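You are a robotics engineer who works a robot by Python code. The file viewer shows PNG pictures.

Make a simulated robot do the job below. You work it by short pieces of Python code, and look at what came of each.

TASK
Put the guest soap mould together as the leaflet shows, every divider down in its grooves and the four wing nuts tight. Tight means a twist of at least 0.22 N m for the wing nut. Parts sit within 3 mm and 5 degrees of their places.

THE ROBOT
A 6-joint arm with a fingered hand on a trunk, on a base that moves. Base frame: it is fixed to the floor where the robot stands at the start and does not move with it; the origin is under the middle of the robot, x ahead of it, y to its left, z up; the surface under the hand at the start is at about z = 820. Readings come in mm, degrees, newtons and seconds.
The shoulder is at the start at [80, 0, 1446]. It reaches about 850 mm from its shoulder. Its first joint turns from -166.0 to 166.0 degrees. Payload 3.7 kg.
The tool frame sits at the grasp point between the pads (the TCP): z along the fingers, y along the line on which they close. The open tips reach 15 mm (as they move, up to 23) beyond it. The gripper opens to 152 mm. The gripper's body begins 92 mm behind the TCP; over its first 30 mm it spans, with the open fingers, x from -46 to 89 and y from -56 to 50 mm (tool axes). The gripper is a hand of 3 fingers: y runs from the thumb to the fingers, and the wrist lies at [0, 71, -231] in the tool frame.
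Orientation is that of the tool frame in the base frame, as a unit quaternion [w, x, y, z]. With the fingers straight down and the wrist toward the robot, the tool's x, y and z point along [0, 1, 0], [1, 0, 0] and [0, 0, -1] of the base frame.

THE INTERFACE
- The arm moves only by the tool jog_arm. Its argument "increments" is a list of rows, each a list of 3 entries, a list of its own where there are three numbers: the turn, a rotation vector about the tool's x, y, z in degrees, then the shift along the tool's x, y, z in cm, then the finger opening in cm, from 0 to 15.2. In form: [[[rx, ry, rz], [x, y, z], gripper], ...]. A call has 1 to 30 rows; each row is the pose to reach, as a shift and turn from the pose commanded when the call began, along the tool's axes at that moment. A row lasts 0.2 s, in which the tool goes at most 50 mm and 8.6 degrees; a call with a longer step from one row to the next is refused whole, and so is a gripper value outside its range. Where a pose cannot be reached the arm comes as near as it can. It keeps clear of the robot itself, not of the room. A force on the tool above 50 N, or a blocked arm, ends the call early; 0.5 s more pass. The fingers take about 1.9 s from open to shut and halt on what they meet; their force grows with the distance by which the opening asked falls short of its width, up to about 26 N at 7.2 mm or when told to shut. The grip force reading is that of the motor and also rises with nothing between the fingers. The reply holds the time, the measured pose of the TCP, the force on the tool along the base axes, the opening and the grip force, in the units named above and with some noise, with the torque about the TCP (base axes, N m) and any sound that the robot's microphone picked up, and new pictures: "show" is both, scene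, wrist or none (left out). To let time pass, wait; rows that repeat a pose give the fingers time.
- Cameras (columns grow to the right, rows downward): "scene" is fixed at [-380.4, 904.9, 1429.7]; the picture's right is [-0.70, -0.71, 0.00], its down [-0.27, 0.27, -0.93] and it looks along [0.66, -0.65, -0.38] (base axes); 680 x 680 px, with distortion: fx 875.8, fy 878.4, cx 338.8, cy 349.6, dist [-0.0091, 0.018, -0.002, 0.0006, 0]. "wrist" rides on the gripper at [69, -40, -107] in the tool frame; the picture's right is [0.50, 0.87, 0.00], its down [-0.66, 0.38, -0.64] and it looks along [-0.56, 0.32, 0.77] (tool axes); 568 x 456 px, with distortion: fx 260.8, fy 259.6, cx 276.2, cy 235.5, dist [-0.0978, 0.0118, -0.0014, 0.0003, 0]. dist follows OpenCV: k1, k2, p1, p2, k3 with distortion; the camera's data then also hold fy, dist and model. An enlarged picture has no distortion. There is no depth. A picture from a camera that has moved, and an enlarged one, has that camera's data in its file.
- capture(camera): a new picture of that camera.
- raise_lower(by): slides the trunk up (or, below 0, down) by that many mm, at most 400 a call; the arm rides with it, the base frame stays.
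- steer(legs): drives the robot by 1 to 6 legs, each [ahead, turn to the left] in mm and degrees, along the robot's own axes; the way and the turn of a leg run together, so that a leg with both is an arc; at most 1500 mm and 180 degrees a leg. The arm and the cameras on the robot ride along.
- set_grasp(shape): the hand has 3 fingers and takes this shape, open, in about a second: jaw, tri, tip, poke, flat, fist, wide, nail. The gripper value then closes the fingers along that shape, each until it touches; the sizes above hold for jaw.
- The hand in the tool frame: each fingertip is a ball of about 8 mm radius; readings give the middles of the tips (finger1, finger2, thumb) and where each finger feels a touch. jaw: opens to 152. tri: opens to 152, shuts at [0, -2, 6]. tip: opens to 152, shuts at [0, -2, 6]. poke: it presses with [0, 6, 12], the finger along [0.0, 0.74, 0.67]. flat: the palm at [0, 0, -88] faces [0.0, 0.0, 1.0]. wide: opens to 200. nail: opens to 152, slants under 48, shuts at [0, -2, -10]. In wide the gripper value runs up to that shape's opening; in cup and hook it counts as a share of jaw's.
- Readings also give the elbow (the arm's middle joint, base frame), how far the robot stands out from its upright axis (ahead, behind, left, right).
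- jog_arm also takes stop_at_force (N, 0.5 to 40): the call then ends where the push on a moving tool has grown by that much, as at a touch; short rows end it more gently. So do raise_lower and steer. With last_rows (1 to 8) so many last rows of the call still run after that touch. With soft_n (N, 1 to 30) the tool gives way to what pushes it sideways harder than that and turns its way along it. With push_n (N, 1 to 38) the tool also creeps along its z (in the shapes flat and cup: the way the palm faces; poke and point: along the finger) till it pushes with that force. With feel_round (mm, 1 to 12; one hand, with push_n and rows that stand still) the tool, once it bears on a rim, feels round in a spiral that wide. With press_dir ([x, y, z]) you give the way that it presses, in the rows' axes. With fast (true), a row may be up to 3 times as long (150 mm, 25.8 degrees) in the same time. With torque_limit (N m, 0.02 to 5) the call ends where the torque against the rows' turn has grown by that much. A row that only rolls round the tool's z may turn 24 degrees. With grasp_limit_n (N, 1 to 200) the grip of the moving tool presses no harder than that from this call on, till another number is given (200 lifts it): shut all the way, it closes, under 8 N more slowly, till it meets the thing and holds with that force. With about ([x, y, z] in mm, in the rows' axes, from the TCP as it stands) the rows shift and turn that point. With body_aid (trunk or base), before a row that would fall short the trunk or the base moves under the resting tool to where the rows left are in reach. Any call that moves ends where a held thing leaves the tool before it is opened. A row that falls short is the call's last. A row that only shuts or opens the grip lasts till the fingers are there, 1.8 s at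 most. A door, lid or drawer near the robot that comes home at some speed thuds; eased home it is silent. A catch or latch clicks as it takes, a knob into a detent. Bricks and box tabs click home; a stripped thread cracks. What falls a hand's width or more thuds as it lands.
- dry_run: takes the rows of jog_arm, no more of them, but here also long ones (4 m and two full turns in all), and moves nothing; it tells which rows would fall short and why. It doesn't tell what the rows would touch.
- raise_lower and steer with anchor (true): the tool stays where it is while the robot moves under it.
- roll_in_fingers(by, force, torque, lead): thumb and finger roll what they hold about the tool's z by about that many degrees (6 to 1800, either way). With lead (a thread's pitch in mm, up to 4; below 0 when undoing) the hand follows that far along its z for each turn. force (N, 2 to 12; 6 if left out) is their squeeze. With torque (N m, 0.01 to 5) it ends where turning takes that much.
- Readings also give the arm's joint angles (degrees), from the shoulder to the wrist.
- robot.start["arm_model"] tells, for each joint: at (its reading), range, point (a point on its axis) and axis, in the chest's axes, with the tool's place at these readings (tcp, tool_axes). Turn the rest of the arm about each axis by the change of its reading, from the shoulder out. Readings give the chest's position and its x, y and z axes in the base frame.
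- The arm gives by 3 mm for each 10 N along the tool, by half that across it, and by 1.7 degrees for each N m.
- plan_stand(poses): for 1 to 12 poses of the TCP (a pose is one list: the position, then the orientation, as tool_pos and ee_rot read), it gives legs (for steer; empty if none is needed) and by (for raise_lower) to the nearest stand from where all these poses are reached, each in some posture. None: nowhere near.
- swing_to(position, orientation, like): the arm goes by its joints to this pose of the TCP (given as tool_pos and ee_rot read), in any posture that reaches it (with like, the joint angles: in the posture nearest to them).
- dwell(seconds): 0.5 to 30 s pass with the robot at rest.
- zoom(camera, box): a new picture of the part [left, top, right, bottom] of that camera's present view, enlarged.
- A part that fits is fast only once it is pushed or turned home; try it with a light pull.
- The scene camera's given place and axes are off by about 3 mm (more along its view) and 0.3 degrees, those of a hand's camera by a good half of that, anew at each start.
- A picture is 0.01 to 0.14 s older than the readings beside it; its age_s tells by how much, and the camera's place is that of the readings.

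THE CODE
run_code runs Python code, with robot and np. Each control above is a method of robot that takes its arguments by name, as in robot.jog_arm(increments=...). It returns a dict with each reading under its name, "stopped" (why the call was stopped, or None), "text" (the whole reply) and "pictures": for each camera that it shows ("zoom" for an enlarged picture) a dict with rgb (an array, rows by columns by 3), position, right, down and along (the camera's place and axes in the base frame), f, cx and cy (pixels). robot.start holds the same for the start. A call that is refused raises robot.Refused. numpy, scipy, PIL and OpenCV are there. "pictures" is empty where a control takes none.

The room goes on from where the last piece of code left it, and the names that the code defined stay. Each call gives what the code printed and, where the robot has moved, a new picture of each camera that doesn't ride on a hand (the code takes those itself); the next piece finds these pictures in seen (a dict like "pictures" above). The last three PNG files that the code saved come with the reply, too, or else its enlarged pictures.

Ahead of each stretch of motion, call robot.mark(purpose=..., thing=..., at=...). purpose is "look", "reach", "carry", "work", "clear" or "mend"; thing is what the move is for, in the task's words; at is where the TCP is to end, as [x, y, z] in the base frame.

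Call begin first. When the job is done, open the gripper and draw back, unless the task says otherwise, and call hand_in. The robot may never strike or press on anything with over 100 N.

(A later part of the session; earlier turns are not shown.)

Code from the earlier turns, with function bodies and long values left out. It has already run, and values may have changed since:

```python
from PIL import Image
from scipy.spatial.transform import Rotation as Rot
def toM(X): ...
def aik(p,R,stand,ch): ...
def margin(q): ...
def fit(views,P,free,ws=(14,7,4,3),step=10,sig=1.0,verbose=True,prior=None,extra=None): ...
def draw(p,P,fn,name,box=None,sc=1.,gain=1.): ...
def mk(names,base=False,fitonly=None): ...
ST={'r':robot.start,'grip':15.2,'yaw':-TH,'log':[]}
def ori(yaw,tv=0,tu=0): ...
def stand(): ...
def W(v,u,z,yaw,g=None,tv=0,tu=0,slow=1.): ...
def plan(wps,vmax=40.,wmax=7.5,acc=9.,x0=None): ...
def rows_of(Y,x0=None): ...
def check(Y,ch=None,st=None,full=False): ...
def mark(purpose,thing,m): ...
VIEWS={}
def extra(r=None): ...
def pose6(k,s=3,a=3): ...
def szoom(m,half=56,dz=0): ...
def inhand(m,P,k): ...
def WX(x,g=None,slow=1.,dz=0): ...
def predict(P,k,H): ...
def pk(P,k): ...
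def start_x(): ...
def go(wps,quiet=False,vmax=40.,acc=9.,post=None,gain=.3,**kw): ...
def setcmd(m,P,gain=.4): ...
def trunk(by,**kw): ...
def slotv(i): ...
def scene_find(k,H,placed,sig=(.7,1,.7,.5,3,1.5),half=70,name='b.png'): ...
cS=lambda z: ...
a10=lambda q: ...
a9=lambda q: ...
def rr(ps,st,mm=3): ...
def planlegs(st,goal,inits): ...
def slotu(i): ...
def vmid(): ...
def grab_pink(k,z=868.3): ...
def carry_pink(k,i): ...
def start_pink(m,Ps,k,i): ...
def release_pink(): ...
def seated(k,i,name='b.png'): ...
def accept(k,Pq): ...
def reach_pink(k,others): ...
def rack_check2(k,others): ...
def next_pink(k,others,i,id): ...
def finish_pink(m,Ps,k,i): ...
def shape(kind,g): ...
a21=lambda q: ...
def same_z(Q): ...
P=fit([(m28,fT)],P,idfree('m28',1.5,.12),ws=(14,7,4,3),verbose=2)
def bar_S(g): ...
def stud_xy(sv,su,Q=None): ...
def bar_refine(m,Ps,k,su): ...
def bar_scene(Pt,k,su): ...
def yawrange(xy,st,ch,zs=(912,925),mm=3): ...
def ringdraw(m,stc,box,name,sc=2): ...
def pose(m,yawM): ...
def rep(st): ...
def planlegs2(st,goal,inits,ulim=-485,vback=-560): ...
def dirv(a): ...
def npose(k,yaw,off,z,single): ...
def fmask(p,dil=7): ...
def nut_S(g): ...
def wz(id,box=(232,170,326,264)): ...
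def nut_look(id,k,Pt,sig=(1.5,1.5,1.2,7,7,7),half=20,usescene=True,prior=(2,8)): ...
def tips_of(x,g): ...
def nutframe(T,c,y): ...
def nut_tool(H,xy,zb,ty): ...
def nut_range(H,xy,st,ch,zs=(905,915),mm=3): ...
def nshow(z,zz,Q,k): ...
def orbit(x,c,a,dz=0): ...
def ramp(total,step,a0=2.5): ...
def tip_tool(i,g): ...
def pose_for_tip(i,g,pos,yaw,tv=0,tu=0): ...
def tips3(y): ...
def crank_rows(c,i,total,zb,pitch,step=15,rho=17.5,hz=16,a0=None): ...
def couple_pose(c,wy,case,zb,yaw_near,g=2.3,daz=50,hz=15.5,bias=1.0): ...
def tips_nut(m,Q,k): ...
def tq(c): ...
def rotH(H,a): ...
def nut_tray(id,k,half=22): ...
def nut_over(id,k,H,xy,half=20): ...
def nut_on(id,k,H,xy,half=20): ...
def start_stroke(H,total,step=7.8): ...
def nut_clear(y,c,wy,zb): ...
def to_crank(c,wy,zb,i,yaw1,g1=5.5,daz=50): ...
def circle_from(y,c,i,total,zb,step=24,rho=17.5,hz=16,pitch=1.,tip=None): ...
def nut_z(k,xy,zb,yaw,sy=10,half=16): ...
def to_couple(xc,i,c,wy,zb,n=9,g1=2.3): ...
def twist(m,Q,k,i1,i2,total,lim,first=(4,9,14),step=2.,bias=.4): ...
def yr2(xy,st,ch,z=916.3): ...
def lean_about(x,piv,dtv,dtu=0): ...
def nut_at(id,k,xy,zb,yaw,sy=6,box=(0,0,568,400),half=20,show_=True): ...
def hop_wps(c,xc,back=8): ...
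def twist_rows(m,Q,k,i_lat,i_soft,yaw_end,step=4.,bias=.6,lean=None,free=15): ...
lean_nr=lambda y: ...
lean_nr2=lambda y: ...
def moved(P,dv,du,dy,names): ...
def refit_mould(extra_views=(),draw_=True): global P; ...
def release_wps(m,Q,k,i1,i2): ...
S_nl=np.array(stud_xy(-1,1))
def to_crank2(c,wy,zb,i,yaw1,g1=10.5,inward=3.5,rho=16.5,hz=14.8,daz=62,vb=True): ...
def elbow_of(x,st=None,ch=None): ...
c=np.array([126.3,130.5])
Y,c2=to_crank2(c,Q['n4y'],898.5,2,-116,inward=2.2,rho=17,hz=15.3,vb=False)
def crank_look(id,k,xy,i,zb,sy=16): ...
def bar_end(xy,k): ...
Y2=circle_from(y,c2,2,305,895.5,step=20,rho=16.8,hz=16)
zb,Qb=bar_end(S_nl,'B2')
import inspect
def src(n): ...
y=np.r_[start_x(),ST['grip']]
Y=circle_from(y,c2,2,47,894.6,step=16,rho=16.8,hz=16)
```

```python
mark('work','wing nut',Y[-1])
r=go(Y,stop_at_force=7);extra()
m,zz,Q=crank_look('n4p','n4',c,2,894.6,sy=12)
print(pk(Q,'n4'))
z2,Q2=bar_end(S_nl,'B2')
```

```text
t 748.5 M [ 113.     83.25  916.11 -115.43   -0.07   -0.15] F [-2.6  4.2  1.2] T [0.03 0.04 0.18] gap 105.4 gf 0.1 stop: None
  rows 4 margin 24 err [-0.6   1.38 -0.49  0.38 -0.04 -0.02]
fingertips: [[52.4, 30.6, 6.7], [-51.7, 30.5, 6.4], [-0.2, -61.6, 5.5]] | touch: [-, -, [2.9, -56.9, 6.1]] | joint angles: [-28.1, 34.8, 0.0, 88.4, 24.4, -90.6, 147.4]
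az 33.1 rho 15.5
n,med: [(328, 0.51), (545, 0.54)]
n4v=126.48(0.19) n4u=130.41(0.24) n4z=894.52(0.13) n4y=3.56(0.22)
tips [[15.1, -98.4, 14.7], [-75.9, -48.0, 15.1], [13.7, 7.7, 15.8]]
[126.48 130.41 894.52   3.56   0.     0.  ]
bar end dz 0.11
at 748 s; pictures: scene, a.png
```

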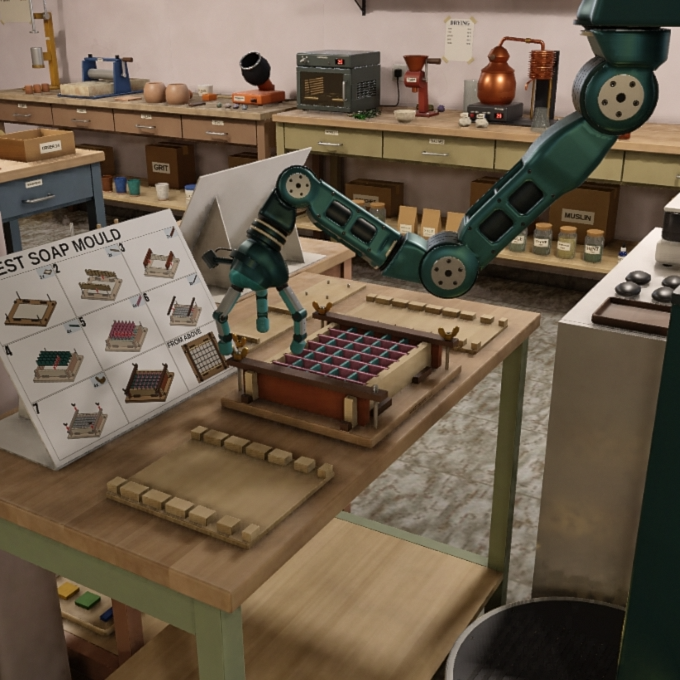

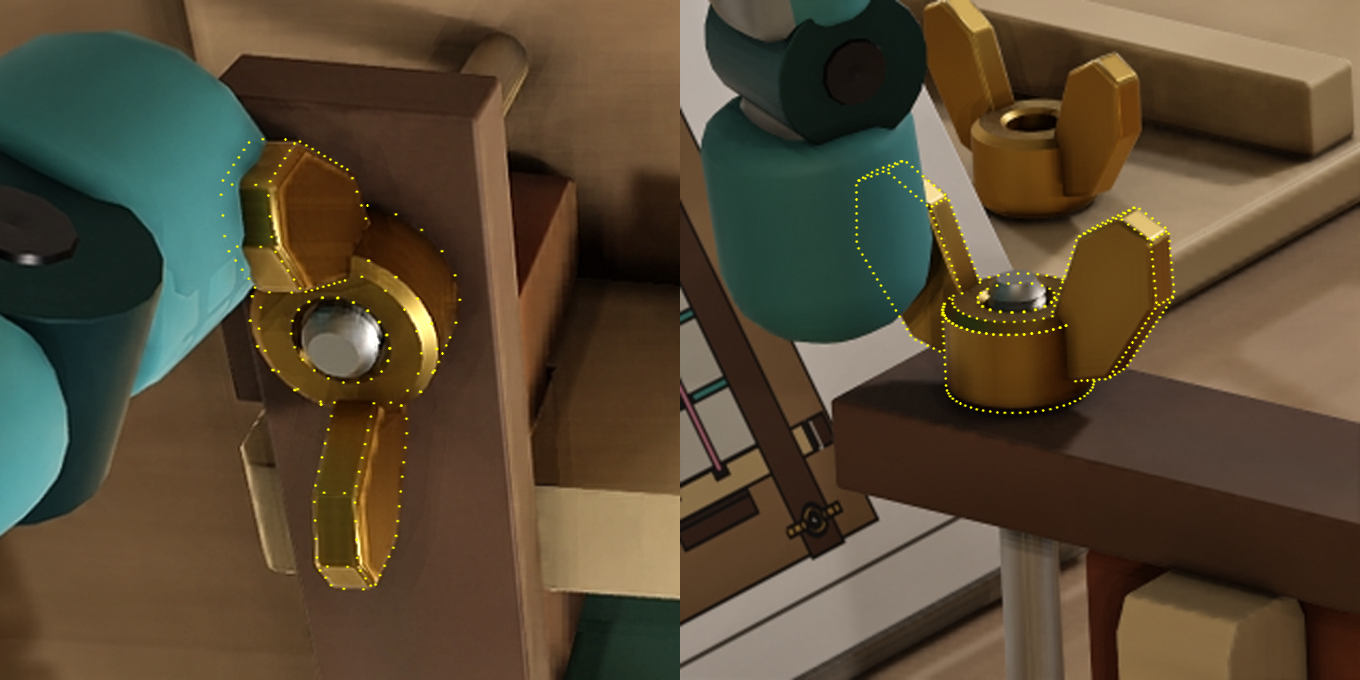

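```python
P.update({k:Q[k] for k in Q if k.startswith('n4') and len(k)<=4 and '_' not in k})
print(pk(P,'n4'),pk(P,'n1'))
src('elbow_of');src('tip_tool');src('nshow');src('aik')
st,ch=stand();print(st,ch,toM(ST['r']['elbow']))
for yaw,single in ((-103.8,76.2),):
    xg=npose('n1',yaw,1.5,843.7,single);xh=xg+[0,0,24,0,0,0]
    print(xg,rr([xg,xh],st,3))
    for c_ in (1180,1200,1220,1240,1260):
        q=aik(xg[:3],ori(*xg[3:]),st,c_);print(c_,None if q is None else (q.round(0),round(margin(q),1)))
z=szoom([P['n1v'],P['n1u'],842],40);draw(z,P,mk(['n1']),'a.png')
```

```text
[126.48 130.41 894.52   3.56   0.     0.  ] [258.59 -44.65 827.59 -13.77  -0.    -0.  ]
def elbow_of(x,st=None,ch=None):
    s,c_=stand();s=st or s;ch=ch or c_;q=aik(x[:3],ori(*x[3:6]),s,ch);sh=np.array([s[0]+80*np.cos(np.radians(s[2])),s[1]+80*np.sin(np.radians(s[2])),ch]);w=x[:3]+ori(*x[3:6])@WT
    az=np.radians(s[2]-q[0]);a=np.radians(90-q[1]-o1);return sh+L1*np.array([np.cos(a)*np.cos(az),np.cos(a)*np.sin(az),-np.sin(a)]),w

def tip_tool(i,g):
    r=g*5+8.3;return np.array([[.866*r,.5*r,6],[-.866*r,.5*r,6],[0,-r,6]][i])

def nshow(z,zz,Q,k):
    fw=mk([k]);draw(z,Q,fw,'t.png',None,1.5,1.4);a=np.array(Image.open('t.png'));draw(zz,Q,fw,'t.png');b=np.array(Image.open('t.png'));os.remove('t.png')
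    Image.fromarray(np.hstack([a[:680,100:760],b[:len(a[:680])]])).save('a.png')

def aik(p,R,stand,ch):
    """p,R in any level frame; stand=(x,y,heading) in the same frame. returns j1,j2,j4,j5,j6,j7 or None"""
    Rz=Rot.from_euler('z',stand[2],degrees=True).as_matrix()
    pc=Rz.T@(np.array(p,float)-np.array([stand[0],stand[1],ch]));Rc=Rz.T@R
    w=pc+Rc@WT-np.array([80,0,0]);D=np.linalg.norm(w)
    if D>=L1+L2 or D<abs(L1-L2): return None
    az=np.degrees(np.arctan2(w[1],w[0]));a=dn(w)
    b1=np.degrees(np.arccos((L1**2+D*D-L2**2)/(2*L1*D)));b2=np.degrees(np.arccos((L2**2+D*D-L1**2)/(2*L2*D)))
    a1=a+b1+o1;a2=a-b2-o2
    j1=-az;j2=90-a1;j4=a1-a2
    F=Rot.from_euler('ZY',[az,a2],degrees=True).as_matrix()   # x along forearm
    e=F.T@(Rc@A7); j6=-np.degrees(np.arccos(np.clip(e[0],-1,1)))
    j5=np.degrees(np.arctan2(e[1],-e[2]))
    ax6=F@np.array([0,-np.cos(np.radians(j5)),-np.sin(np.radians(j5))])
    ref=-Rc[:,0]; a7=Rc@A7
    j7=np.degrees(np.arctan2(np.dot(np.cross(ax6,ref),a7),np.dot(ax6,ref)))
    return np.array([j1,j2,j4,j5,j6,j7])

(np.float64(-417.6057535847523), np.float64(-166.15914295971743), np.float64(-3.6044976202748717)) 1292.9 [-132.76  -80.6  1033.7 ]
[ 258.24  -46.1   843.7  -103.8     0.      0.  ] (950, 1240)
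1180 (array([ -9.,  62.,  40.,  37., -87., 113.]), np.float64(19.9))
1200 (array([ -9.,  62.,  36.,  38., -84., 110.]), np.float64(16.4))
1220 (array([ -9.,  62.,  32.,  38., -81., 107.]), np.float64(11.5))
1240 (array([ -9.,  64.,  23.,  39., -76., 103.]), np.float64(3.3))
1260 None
at 748 s; pictures: a.png
```

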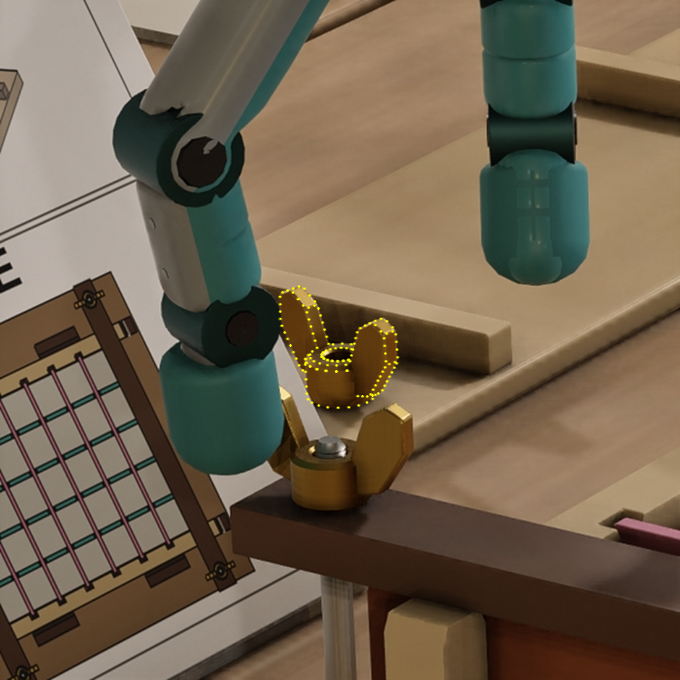

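```python
ON4=True
x0=start_x();xg=npose('n1',-103.8,1.4,843.7,76.2);drop=78
d=dirv(3.6+90)
wps=[WX(x0+np.r_[4.5*d,2,0,0,0],slow=.4),WX(x0+np.r_[7*d,21,0,0,0],g=10.3,slow=.7),W(124,55,948,-113,7.5),W(165,-15,950,-108,4.2),W(215,-44,948,-105,2.9),WX(xg,2.8,slow=.6,dz=24.3+drop)]
Y=plan(wps,x0=x0);check(Y);print(Y.round(1));print([tips3(y)[:,2].round(0).min() for y in Y])
print(robot.dry_run(increments=rows_of(Y,x0))['text'].split('\n')[0])
print([elbow_of(y)[0].round(0).tolist() for y in Y[[0,-1]]],elbow_of(xg,ch=1215))
```

```text
11 rows; min margin 14.6 at row 5; max joint step 11
[[ 113.3   86.6  919.1 -115.8   -0.    -0.1   10.5]
 [ 113.2   88.6  932.5 -115.8   -0.    -0.1   10.4]
 [ 117.2   75.2  944.9 -114.7   -0.    -0.1    9. ]
 [ 127.2   47.3  948.4 -112.4    0.     0.     7. ]
 [ 143.4   14.   949.6 -110.2    0.     0.     5.4]
 [ 166.3  -16.2  950.  -107.9    0.     0.     4.1]
 [ 193.4  -36.7  949.  -106.     0.     0.     3.2]
 [ 218.   -44.3  947.9 -104.9    0.     0.     2.9]
 [ 239.1  -45.6  946.9 -104.2    0.     0.     2.8]
 [ 252.8  -46.   946.3 -103.9    0.     0.     2.8]
 [ 258.3  -46.   946.  -103.8    0.     0.     2.8]]
[np.float64(913.0), np.float64(926.0), np.float64(939.0), np.float64(942.0), np.float64(944.0), np.float64(944.0), np.float64(943.0), np.float64(942.0), np.float64(941.0), np.float64(940.0), np.float64(940.0)]
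every row is in reach
[[-133.0, -76.0, 1034.0], [-21.0, -140.0, 1164.0]] (array([ -21.14, -140.29, 1086.36]), array([ 241.4 , -114.67, 1074.2 ]))
at 748 s; pictures: scene
```

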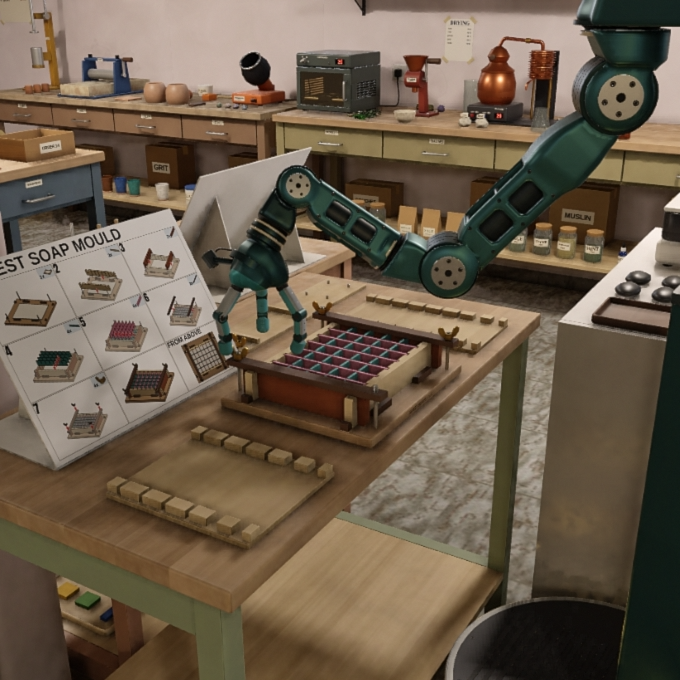

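```python
mark('reach','wing nut',xg+[0,0,24.3,0,0,0])
r=go(wps,stop_at_force=None) if False else go(wps)
trunk(-drop)
z,zz,Q=nut_tray('n1a','n1');print(pk(Q,'n1'))
Image.fromarray(robot.capture(camera='wrist')['pictures']['wrist']['rgb']).save('b.png')
```

```text
t 751.4 M [ 259.14  -46.01  946.71 -104.05    0.27   -0.19] F [ 1.2 -0.5 -1.2] T [-0.02 -0.    0.  ] gap 32.5 gf 4.6 stop: None
  rows 11 margin 15 err [ 0.88 -0.01  0.71 -0.25  0.27 -0.19]
t 753.0 M [ 260.46  -46.86  868.58 -104.11    0.19   -0.14] F [ 1.1  1.1 -0.6] T [ 0.03  0.02 -0.01] gap 28.9 gf 0.2 stop: None
chain err [ 1.93 -0.85  0.36 -0.24  0.11 -0.08] ((np.float64(-415.2424273743788), np.float64(-167.3979687034609), np.float64(-3.610120895838614)), np.float64(1218.0))
n,med: [(411, 0.5), (439, 0.39)]
n1a_x=-0.26(0.16) n1a_y=-0.30(0.17) n1a_z=-0.14(0.51) n1a_a=0.00(0.05) n1a_b=-0.00(0.05) n1a_c=-0.00(0.05) n1v=258.57(0.05) n1u=-44.66(0.06) n1y=-13.76(0.16)
[258.57 -44.66 827.59 -13.76  -0.    -0.  ]
at 753 s; pictures: scene, a.png, b.png
```

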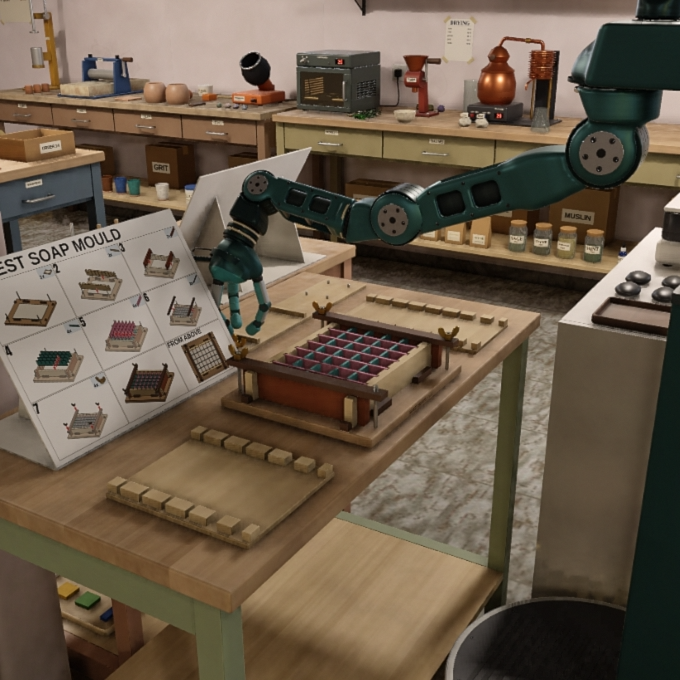

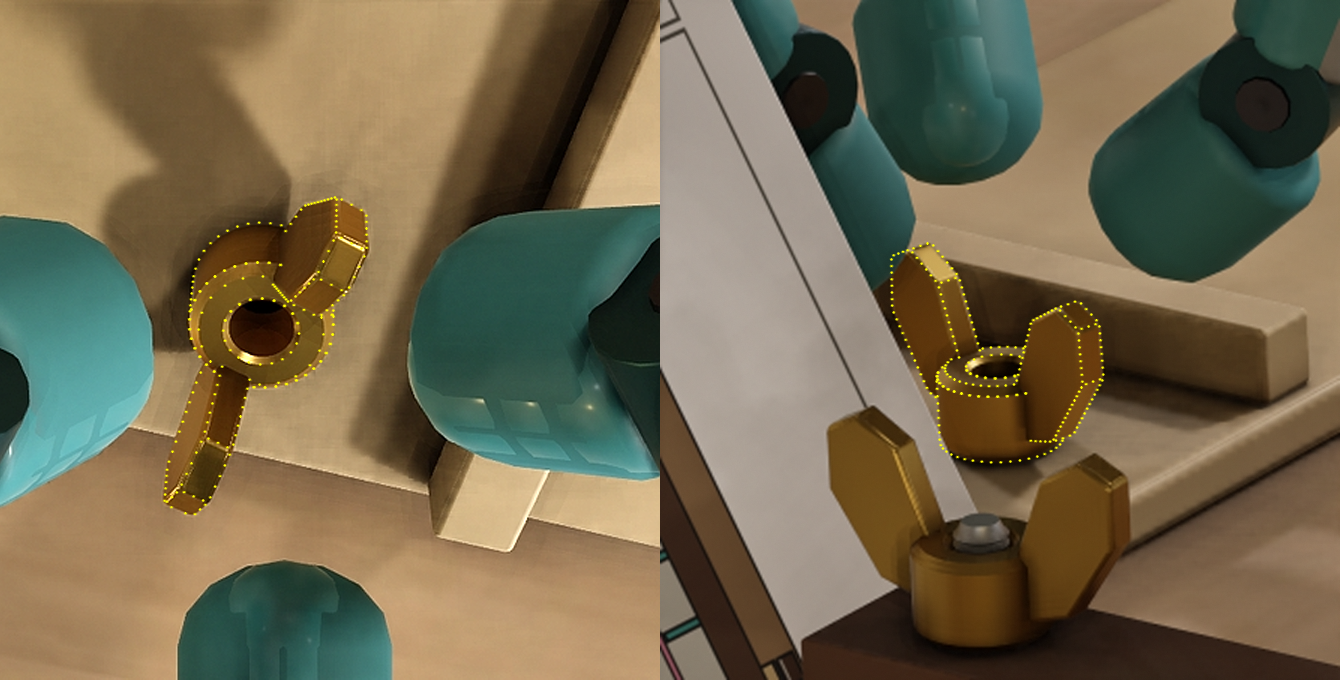

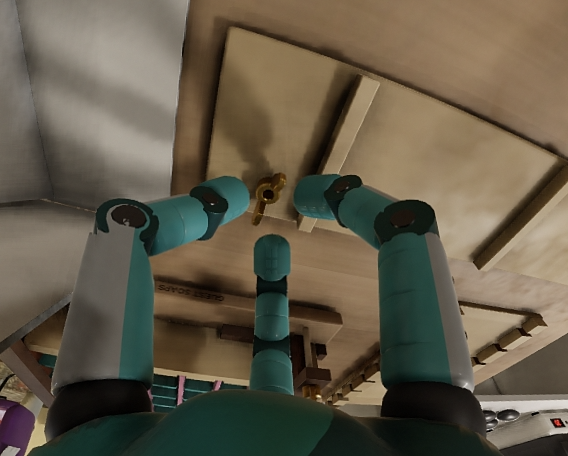

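```python
P.update({k:Q[k] for k in ('n1v','n1u','n1y')})
setcmd(z,Q,.8)
xg=npose('n1',-103.8,1.5,843.9,76.2)
mark('reach','wing nut',xg)
r=go([WX(xg,2.7,slow=.3,dz=10),WX(xg,2.45,slow=.1)],stop_at_force=1.5,grasp_limit_n=2.5);extra()
z,zz,Q=nut_tray('n1b','n1');print(pk(Q,'n1'));o=tips_nut(z,Q,'n1')
```

```text
visual tool [ 260.7   -46.52  868.48 -104.12    0.19   -0.14] minus fused [ 0.24  0.34 -0.09 -0.    0.    0.  ] minus chain [ 2.18 -0.51  0.27 -0.24  0.11 -0.08]
t 755.0 M [ 258.16  -46.19  844.33 -103.56    0.03    0.2 ] F [-0.3  1.4  1.4] T [-0.01  0.04  0.02] gap 23.7 gf 0.1 stop: stopped in row 5: the force on the tool changed by as much as was asked; the commanded pose now lies on the row's line, as far along as the tool got
  rows 5 margin 15 err [-0.05 -0.07  0.08  0.24  0.03  0.2 ]
fingertips: [[17.3, 10.1, 6.3], [-17.9, 10.0, 6.5], [-0.6, -19.9, 5.9]] | touch: [[24.0, 18.5, 5.5], [-15.1, 11.1, 16.2], -] | joint angles: [-9.2, 61.3, 0.0, 34.1, 38.0, -82.0, 108.3] | stopped in row 5: the force on the tool changed by as much as was asked; the commanded pose now lies on the row's line, as far along as the tool got
n,med: [(476, 0.42), (300, 0.42)]
n1b_x=-0.36(0.15) n1b_y=-0.33(0.14) n1b_z=0.89(0.41) n1b_a=0.00(0.05) n1b_b=0.00(0.05) n1b_c=0.00(0.05) n1v=258.52(0.06) n1u=-44.68(0.07) n1y=-14.20(0.19)
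[258.52 -44.68 827.59 -14.2   -0.    -0.  ]
tips [[17.0, -11.3, 9.5], [-18.2, -11.6, 9.3], [-1.3, 18.5, 10.0]]
at 755 s; pictures: scene, a.png
```

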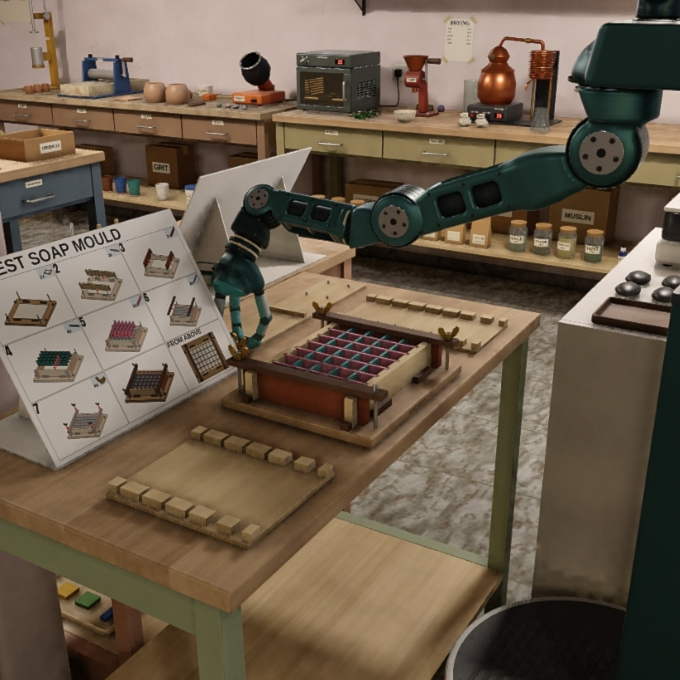

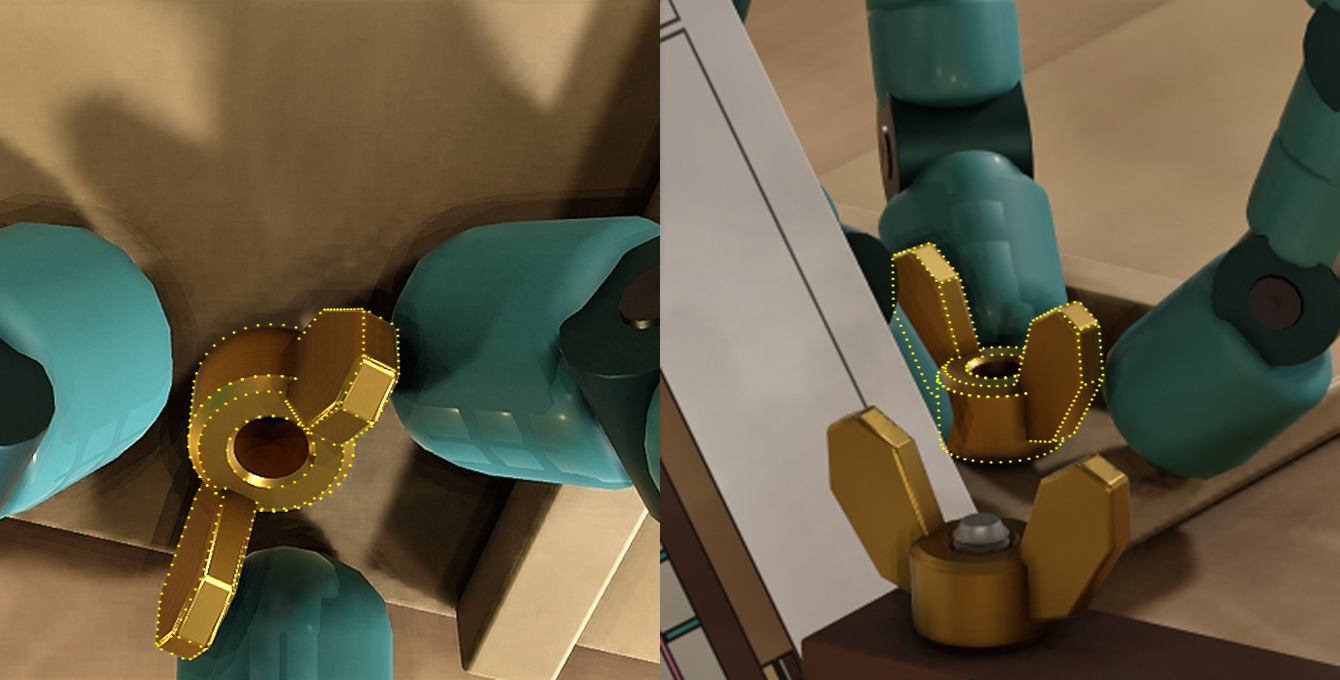

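```python
x0=start_x();x1=x0+[.7,0,.9,0,0,0]
mark('reach','wing nut',x1)
Y=np.array([np.r_[x1,g] for g in (2.45,2.05,1.65,1.1)])
r=go(Y,grasp_limit_n=2.5);extra()
P.update({k:Q[k] for k in ('n1v','n1u','n1y')})
z,zz,Q=nut_look('n1c','n1',P,usescene=False);print(pk(Q,'n1'));o=tips_nut(z,Q,'n1')
```

```text
t 756.6 M [ 258.15  -45.91  845.6  -103.6     0.04    0.24] F [-0.1 -0.1  0.3] T [-0.02  0.01  0.01] gap 16.4 gf 2.3 stop: None
  rows 4 margin 14 err [-0.76  0.21  0.45  0.2   0.04  0.24]
mean force: [-0.17, 0.13, 0.22] | fingertips: [[13.1, 7.4, 5.8], [-12.8, 8.2, 5.9], [0.2, -15.8, 5.8]] | touch: [[13.5, 0.2, 5.9], [-12.7, -0.5, 6.5], [1.5, -8.4, 6.9]] | joint angles: [-9.2, 61.3, 0.0, 34.4, 38.0, -82.2, 108.5]
n,med: [(459, 0.57)]
n1v=259.05(0.30) n1u=-44.71(0.09) n1z=828.90(0.38) n1y=-14.14(0.18) n1rv=-1.29(0.30) n1ru=-1.11(0.30)
[259.05 -44.71 828.9  -14.14  -1.29  -1.11]
tips [[12.6, -8.6, 10.9], [-13.3, -9.7, 10.8], [-0.5, 14.4, 11.0]]
at 757 s; pictures: scene, a.png
```

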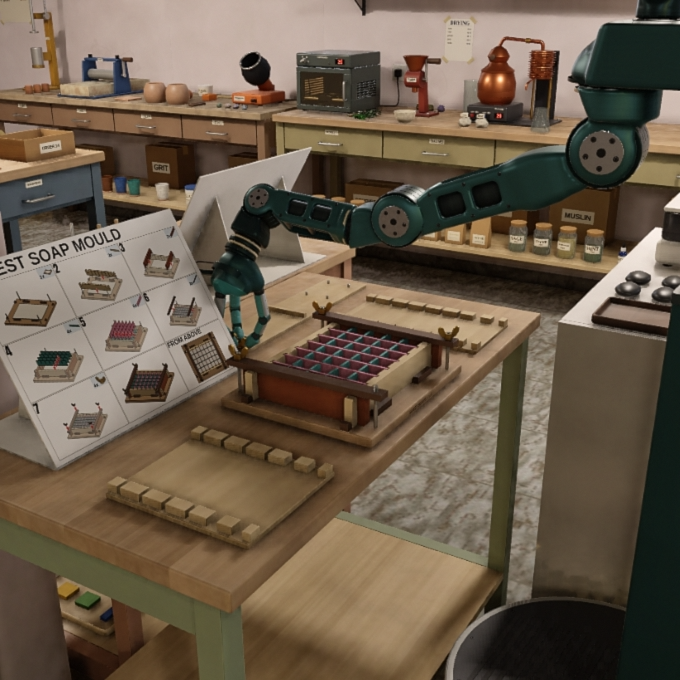

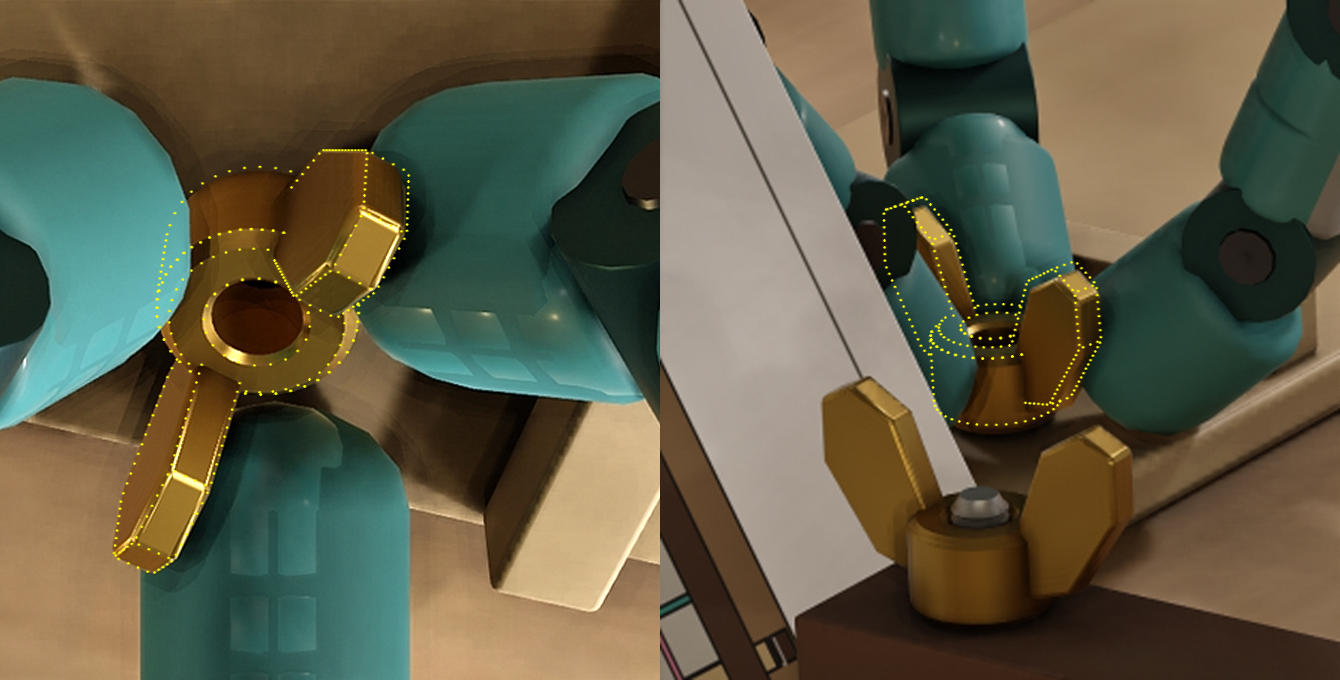

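```python
H=inhand(z,Q,'n1');print(H[1],Rot.from_matrix(H[0]).as_euler('ZYX',degrees=True))
st,ch=stand()
for c_ in (1400,1420,1440,1460,1475):
    print(c_,nut_range(H,S_nl,st,c_),[ (y,(lambda q:None if q is None else q.round(0).tolist())(aik(np.r_[S_nl,915],ori(y),st,c_))) for y in (-25,-70,-115)])
```

```text
[ 0.6  -1.3  16.71] [  0.53   1.13 178.47]
1400 (-114, -44) [(-25, [-48.0, 17.0, 94.0, 44.0, -119.0, 89.0]), (-70, [-49.0, 8.0, 107.0, 36.0, -94.0, 124.0]), (-115, [-56.0, 3.0, 113.0, 8.0, -77.0, 169.0])]
1420 (-114, -40) [(-25, [-48.0, 16.0, 91.0, 42.0, -116.0, 86.0]), (-70, [-49.0, 7.0, 103.0, 36.0, -91.0, 122.0]), (-115, [-56.0, 2.0, 110.0, 8.0, -73.0, 168.0])]
1440 (-116, -34) [(-25, [-48.0, 16.0, 87.0, 41.0, -113.0, 83.0]), (-70, [-49.0, 7.0, 100.0, 36.0, -87.0, 120.0]), (-115, [-56.0, 1.0, 106.0, 9.0, -69.0, 167.0])]
1460 (-116, -28) [(-25, [-48.0, 16.0, 83.0, 40.0, -110.0, 80.0]), (-70, [-49.0, 6.0, 96.0, 36.0, -84.0, 117.0]), (-115, [-56.0, 1.0, 103.0, 9.0, -64.0, 167.0])]
1475 (-116, -24) [(-25, [-48.0, 16.0, 80.0, 39.0, -107.0, 78.0]), (-70, [-49.0, 6.0, 93.0, 36.0, -81.0, 115.0]), (-115, [-56.0, 1.0, 100.0, 9.0, -61.0, 166.0])]
at 757 s; pictures: none, as the robot has not moved
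```

```python
mark('carry','wing nut',start_x()+[0,0,252,0,0,0])
trunk(252);extra()
z=wz('n1d');Pt=predict(P,'n1',H);fw=mk(['n1'])
Q=fit([(z,fw)],Pt,pose6('n1',1,4),ws=(12,7,4,3),step=4,verbose=2)
H2=inhand(z,Q,'n1');print(H2[1],Rot.from_matrix(H2[0]).as_euler('ZYX',degrees=True))
draw(z,Q,fw,'a.png',None,1.3,1.4)
```

```text
t 760.3 M [ 258.95  -45.19 1096.61 -103.6     0.03    0.21] F [ 0.2 -1.1 -0.1] T [ 0.    0.   -0.05] gap 15.4 gf 2.5 stop: None
chain err [ 0.26  0.86 -0.68  0.14  0.02  0.14] ((np.float64(-415.2541038841689), np.float64(-166.2578530693609), np.float64(-3.610120895838614)), np.float64(1468.0))
fingertips: [[12.6, 7.0, 5.5], [-13.3, 6.2, 5.1], [-0.6, -15.3, 5.6]] | touch: [[11.9, 0.7, 5.4], [-12.9, -0.4, 5.7], [0.3, -9.9, 7.3]] | joint angles: [-9.2, 61.6, 0.0, 34.0, 38.0, -82.1, 108.4]
n,med: [(417, 0.58)]
n1v=259.32(0.30) n1u=-45.08(0.10) n1z=1080.35(0.38) n1y=-13.55(0.19) n1rv=-8.12(0.31) n1ru=-0.24(0.27)
[ 0.34 -0.14 16.27] [ -0.04   0.26 171.67]
at 760 s; pictures: scene, a.png
```

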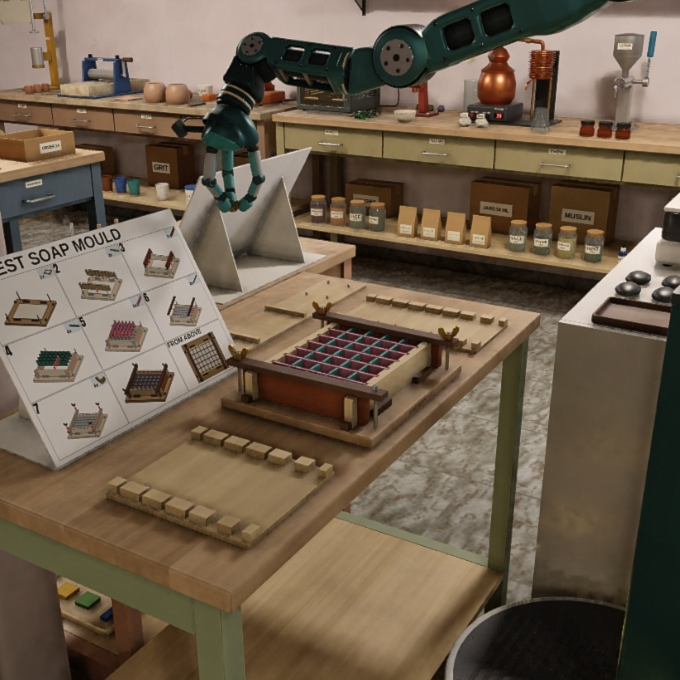

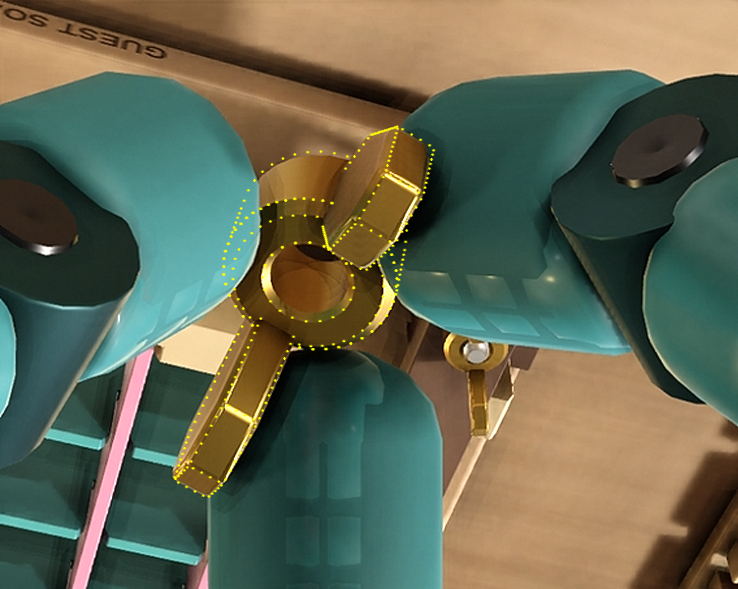

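```python
H=H2;st,ch=stand();print(nut_range(H,S_nl,st,ch,zs=(898,914)))
for y in (-20,-30,-40,-50,-60): 
    x=nut_tool(H,S_nl,914,y);q=aik(x[:3],ori(*x[3:]),st,ch);print(x.round(1),q.round(0),round(margin(q),1))
xh=nut_tool(H,S_nl,914,-45)
x0=start_x()
wps=[W(190,-35,1085,-97,tv=0,tu=0),WX(np.r_[-20,70,1010,-66,xh[4:]*.7]),WX(xh+[8,-4,26,-2,0,0],slow=.8),WX(xh,slow=.25)]
Y=plan(wps,x0=x0,vmax=36,acc=7);check(Y);print(Y.round(1))
print(robot.dry_run(increments=rows_of(Y,x0))['text'].split('\n')[0])
```

```text
(-118, -28)
[-119.5  131.   930.1  -20.    -7.9    2.6] [ -44.   20.   76.   46. -115.   74.] -0.5
[-119.7  130.6  930.1  -30.    -7.3    3.9] [ -43.   17.   80.   48. -110.   81.] 4.9
[-120.   130.3  930.1  -40.    -6.5    5.2] [ -42.   14.   85.   49. -104.   89.] 10.7
[-120.4  130.   930.1  -50.    -5.6    6.2] [-42.  10.  89.  49. -98.  96.] 17.1
[-120.8  129.8  930.1  -60.    -4.4    7.1] [-42.   7.  94.  48. -91. 104.] 23.9
21 rows; min margin 6.1 at row 9; max joint step 9
[[ 254.1  -45.6 1096.6 -103.3    0.     0.1    1.1]
 [ 243.4  -44.3 1095.  -102.4    0.     0.     1.1]
 [ 226.4  -41.9 1092.2 -100.8    0.     0.     1.1]
 [ 203.4  -37.9 1087.9  -98.5    0.     0.     1.1]
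 [ 174.8  -31.1 1081.4  -95.2   -0.     0.     1.1]
 [ 143.5  -20.2 1072.9  -91.3   -0.3    0.3    1.1]
 [ 113.3   -6.7 1063.5  -87.2   -0.9    0.8    1.1]
 [  84.2    8.5 1053.5  -83.    -1.6    1.5    1.1]
 [  55.9   24.8 1042.8  -78.7   -2.3    2.2    1.1]
 [  28.2   41.5 1031.4  -74.2   -3.1    2.9    1.1]
 [   0.7   58.  1019.4  -69.6   -3.8    3.6    1.1]
 [ -23.3   71.9 1008.5  -65.4   -4.3    4.1    1.1]
 [ -45.6   85.1  999.2  -61.2   -4.8    4.5    1.1]
 [ -67.5   98.7  989.8  -56.8   -5.3    5.     1.1]
 [ -87.7  111.5  979.2  -52.5   -5.7    5.4    1.1]
 [-102.2  120.4  968.3  -49.3   -6.     5.6    1.1]
 [-110.6  125.3  958.5  -47.4   -6.1    5.7    1.1]
 [-114.6  127.4  950.9  -46.4   -6.1    5.7    1.1]
 [-117.2  128.7  942.8  -45.8   -6.1    5.7    1.1]
 [-119.2  129.7  934.6  -45.3   -6.1    5.7    1.1]
 [-120.2  130.1  930.1  -45.    -6.1    5.7    1.1]]
every row is in reach
at 760 s; pictures: scene
```

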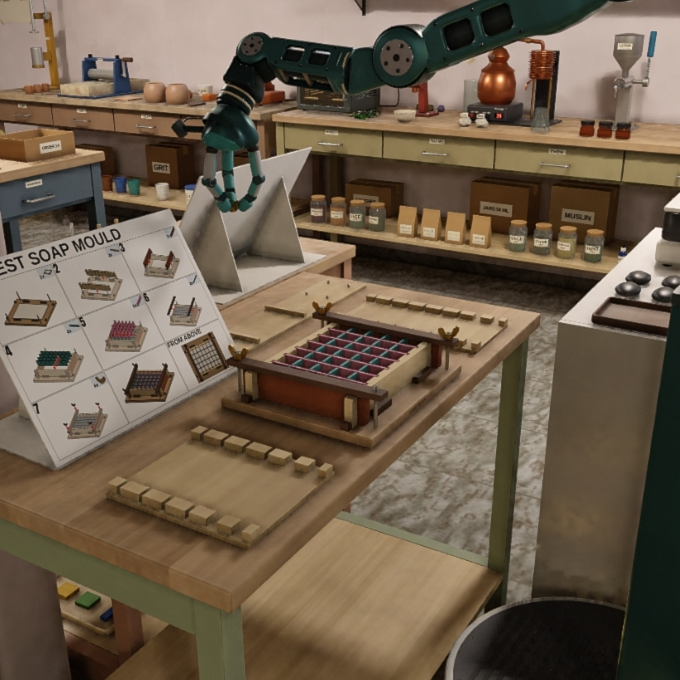

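```python
mark('carry','wing nut',xh)
r=go(wps,vmax=36,acc=7);extra()
P['n1v'],P['n1u']=S_nl
z,zz,Q=nut_over('n1e','n1',H,S_nl);print(pk(Q,'n1'))
```

```text
t 762.3 M [ 115.59   -4.94 1062.97  -87.15   -0.97    0.97] F [-0.3  0.3 -0.9] T [ 0.    0.   -0.02] gap 11.6 gf 2.4 stop: stopped in row 9: the held thing left the tool; the commanded pose is now the measured one
  rows 21 margin 6 err [ 235.79 -135.07  132.89  -42.15    5.1    -4.73]
fingertips: [[10.1, 5.6, 4.5], [-11.3, 5.4, 5.5], [0.1, -11.9, 4.6]] | joint angles: [-15.1, 33.8, 0.0, 83.5, 42.5, -105.6, 115.2] | heard: thud | stopped in row 9: the held thing left the tool; the commanded pose is now the measured one
n,med: [(833, 0.75)]
n1e_x=0.36(0.42) n1e_y=-0.52(0.40) n1e_z=0.27(0.25) n1e_a=-0.00(0.07) n1e_b=0.02(0.07) n1e_c=-0.01(0.05)
n,med: [(26, 0.81), 0, (1158, 0.67)]
n1v=115.55(0.65) n1u=-4.82(0.43) n1z=1046.98(0.74) n1y=1.50(0.80) n1rv=-6.73(1.31) n1ru=0.95(1.19)
pred [ 115.65   -4.51 1046.7     2.9    -7.31    0.67] off [ 237.32 -136.9 ] stud tip px [ 317.6 1769.6]
[ 115.55   -4.82 1046.98    1.5    -6.73    0.95]
at 762 s; pictures: scene, a.png
```

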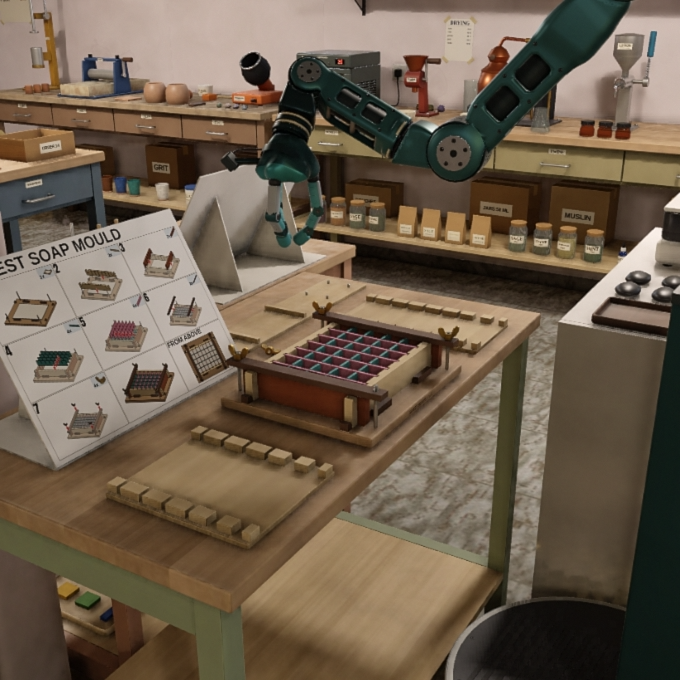

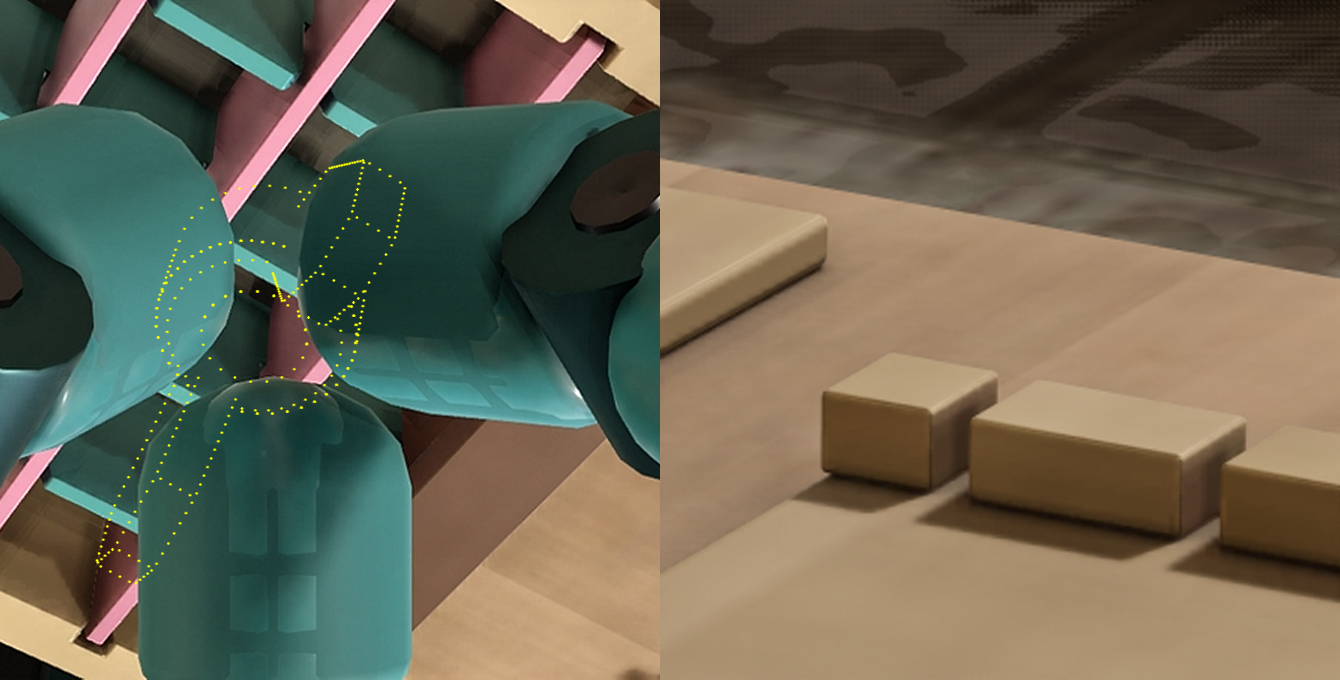

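```python
z=robot.zoom(camera='scene',box=[235,315,305,385])['pictures']['zoom'];Image.fromarray(z['rgb']).save('a.png')
w=robot.capture(camera='wrist')['pictures']['wrist'];Image.fromarray(w['rgb']).resize((1136,912),Image.BICUBIC).save('b.png')
```

```text
at 762 s; pictures: a.png, b.png
```

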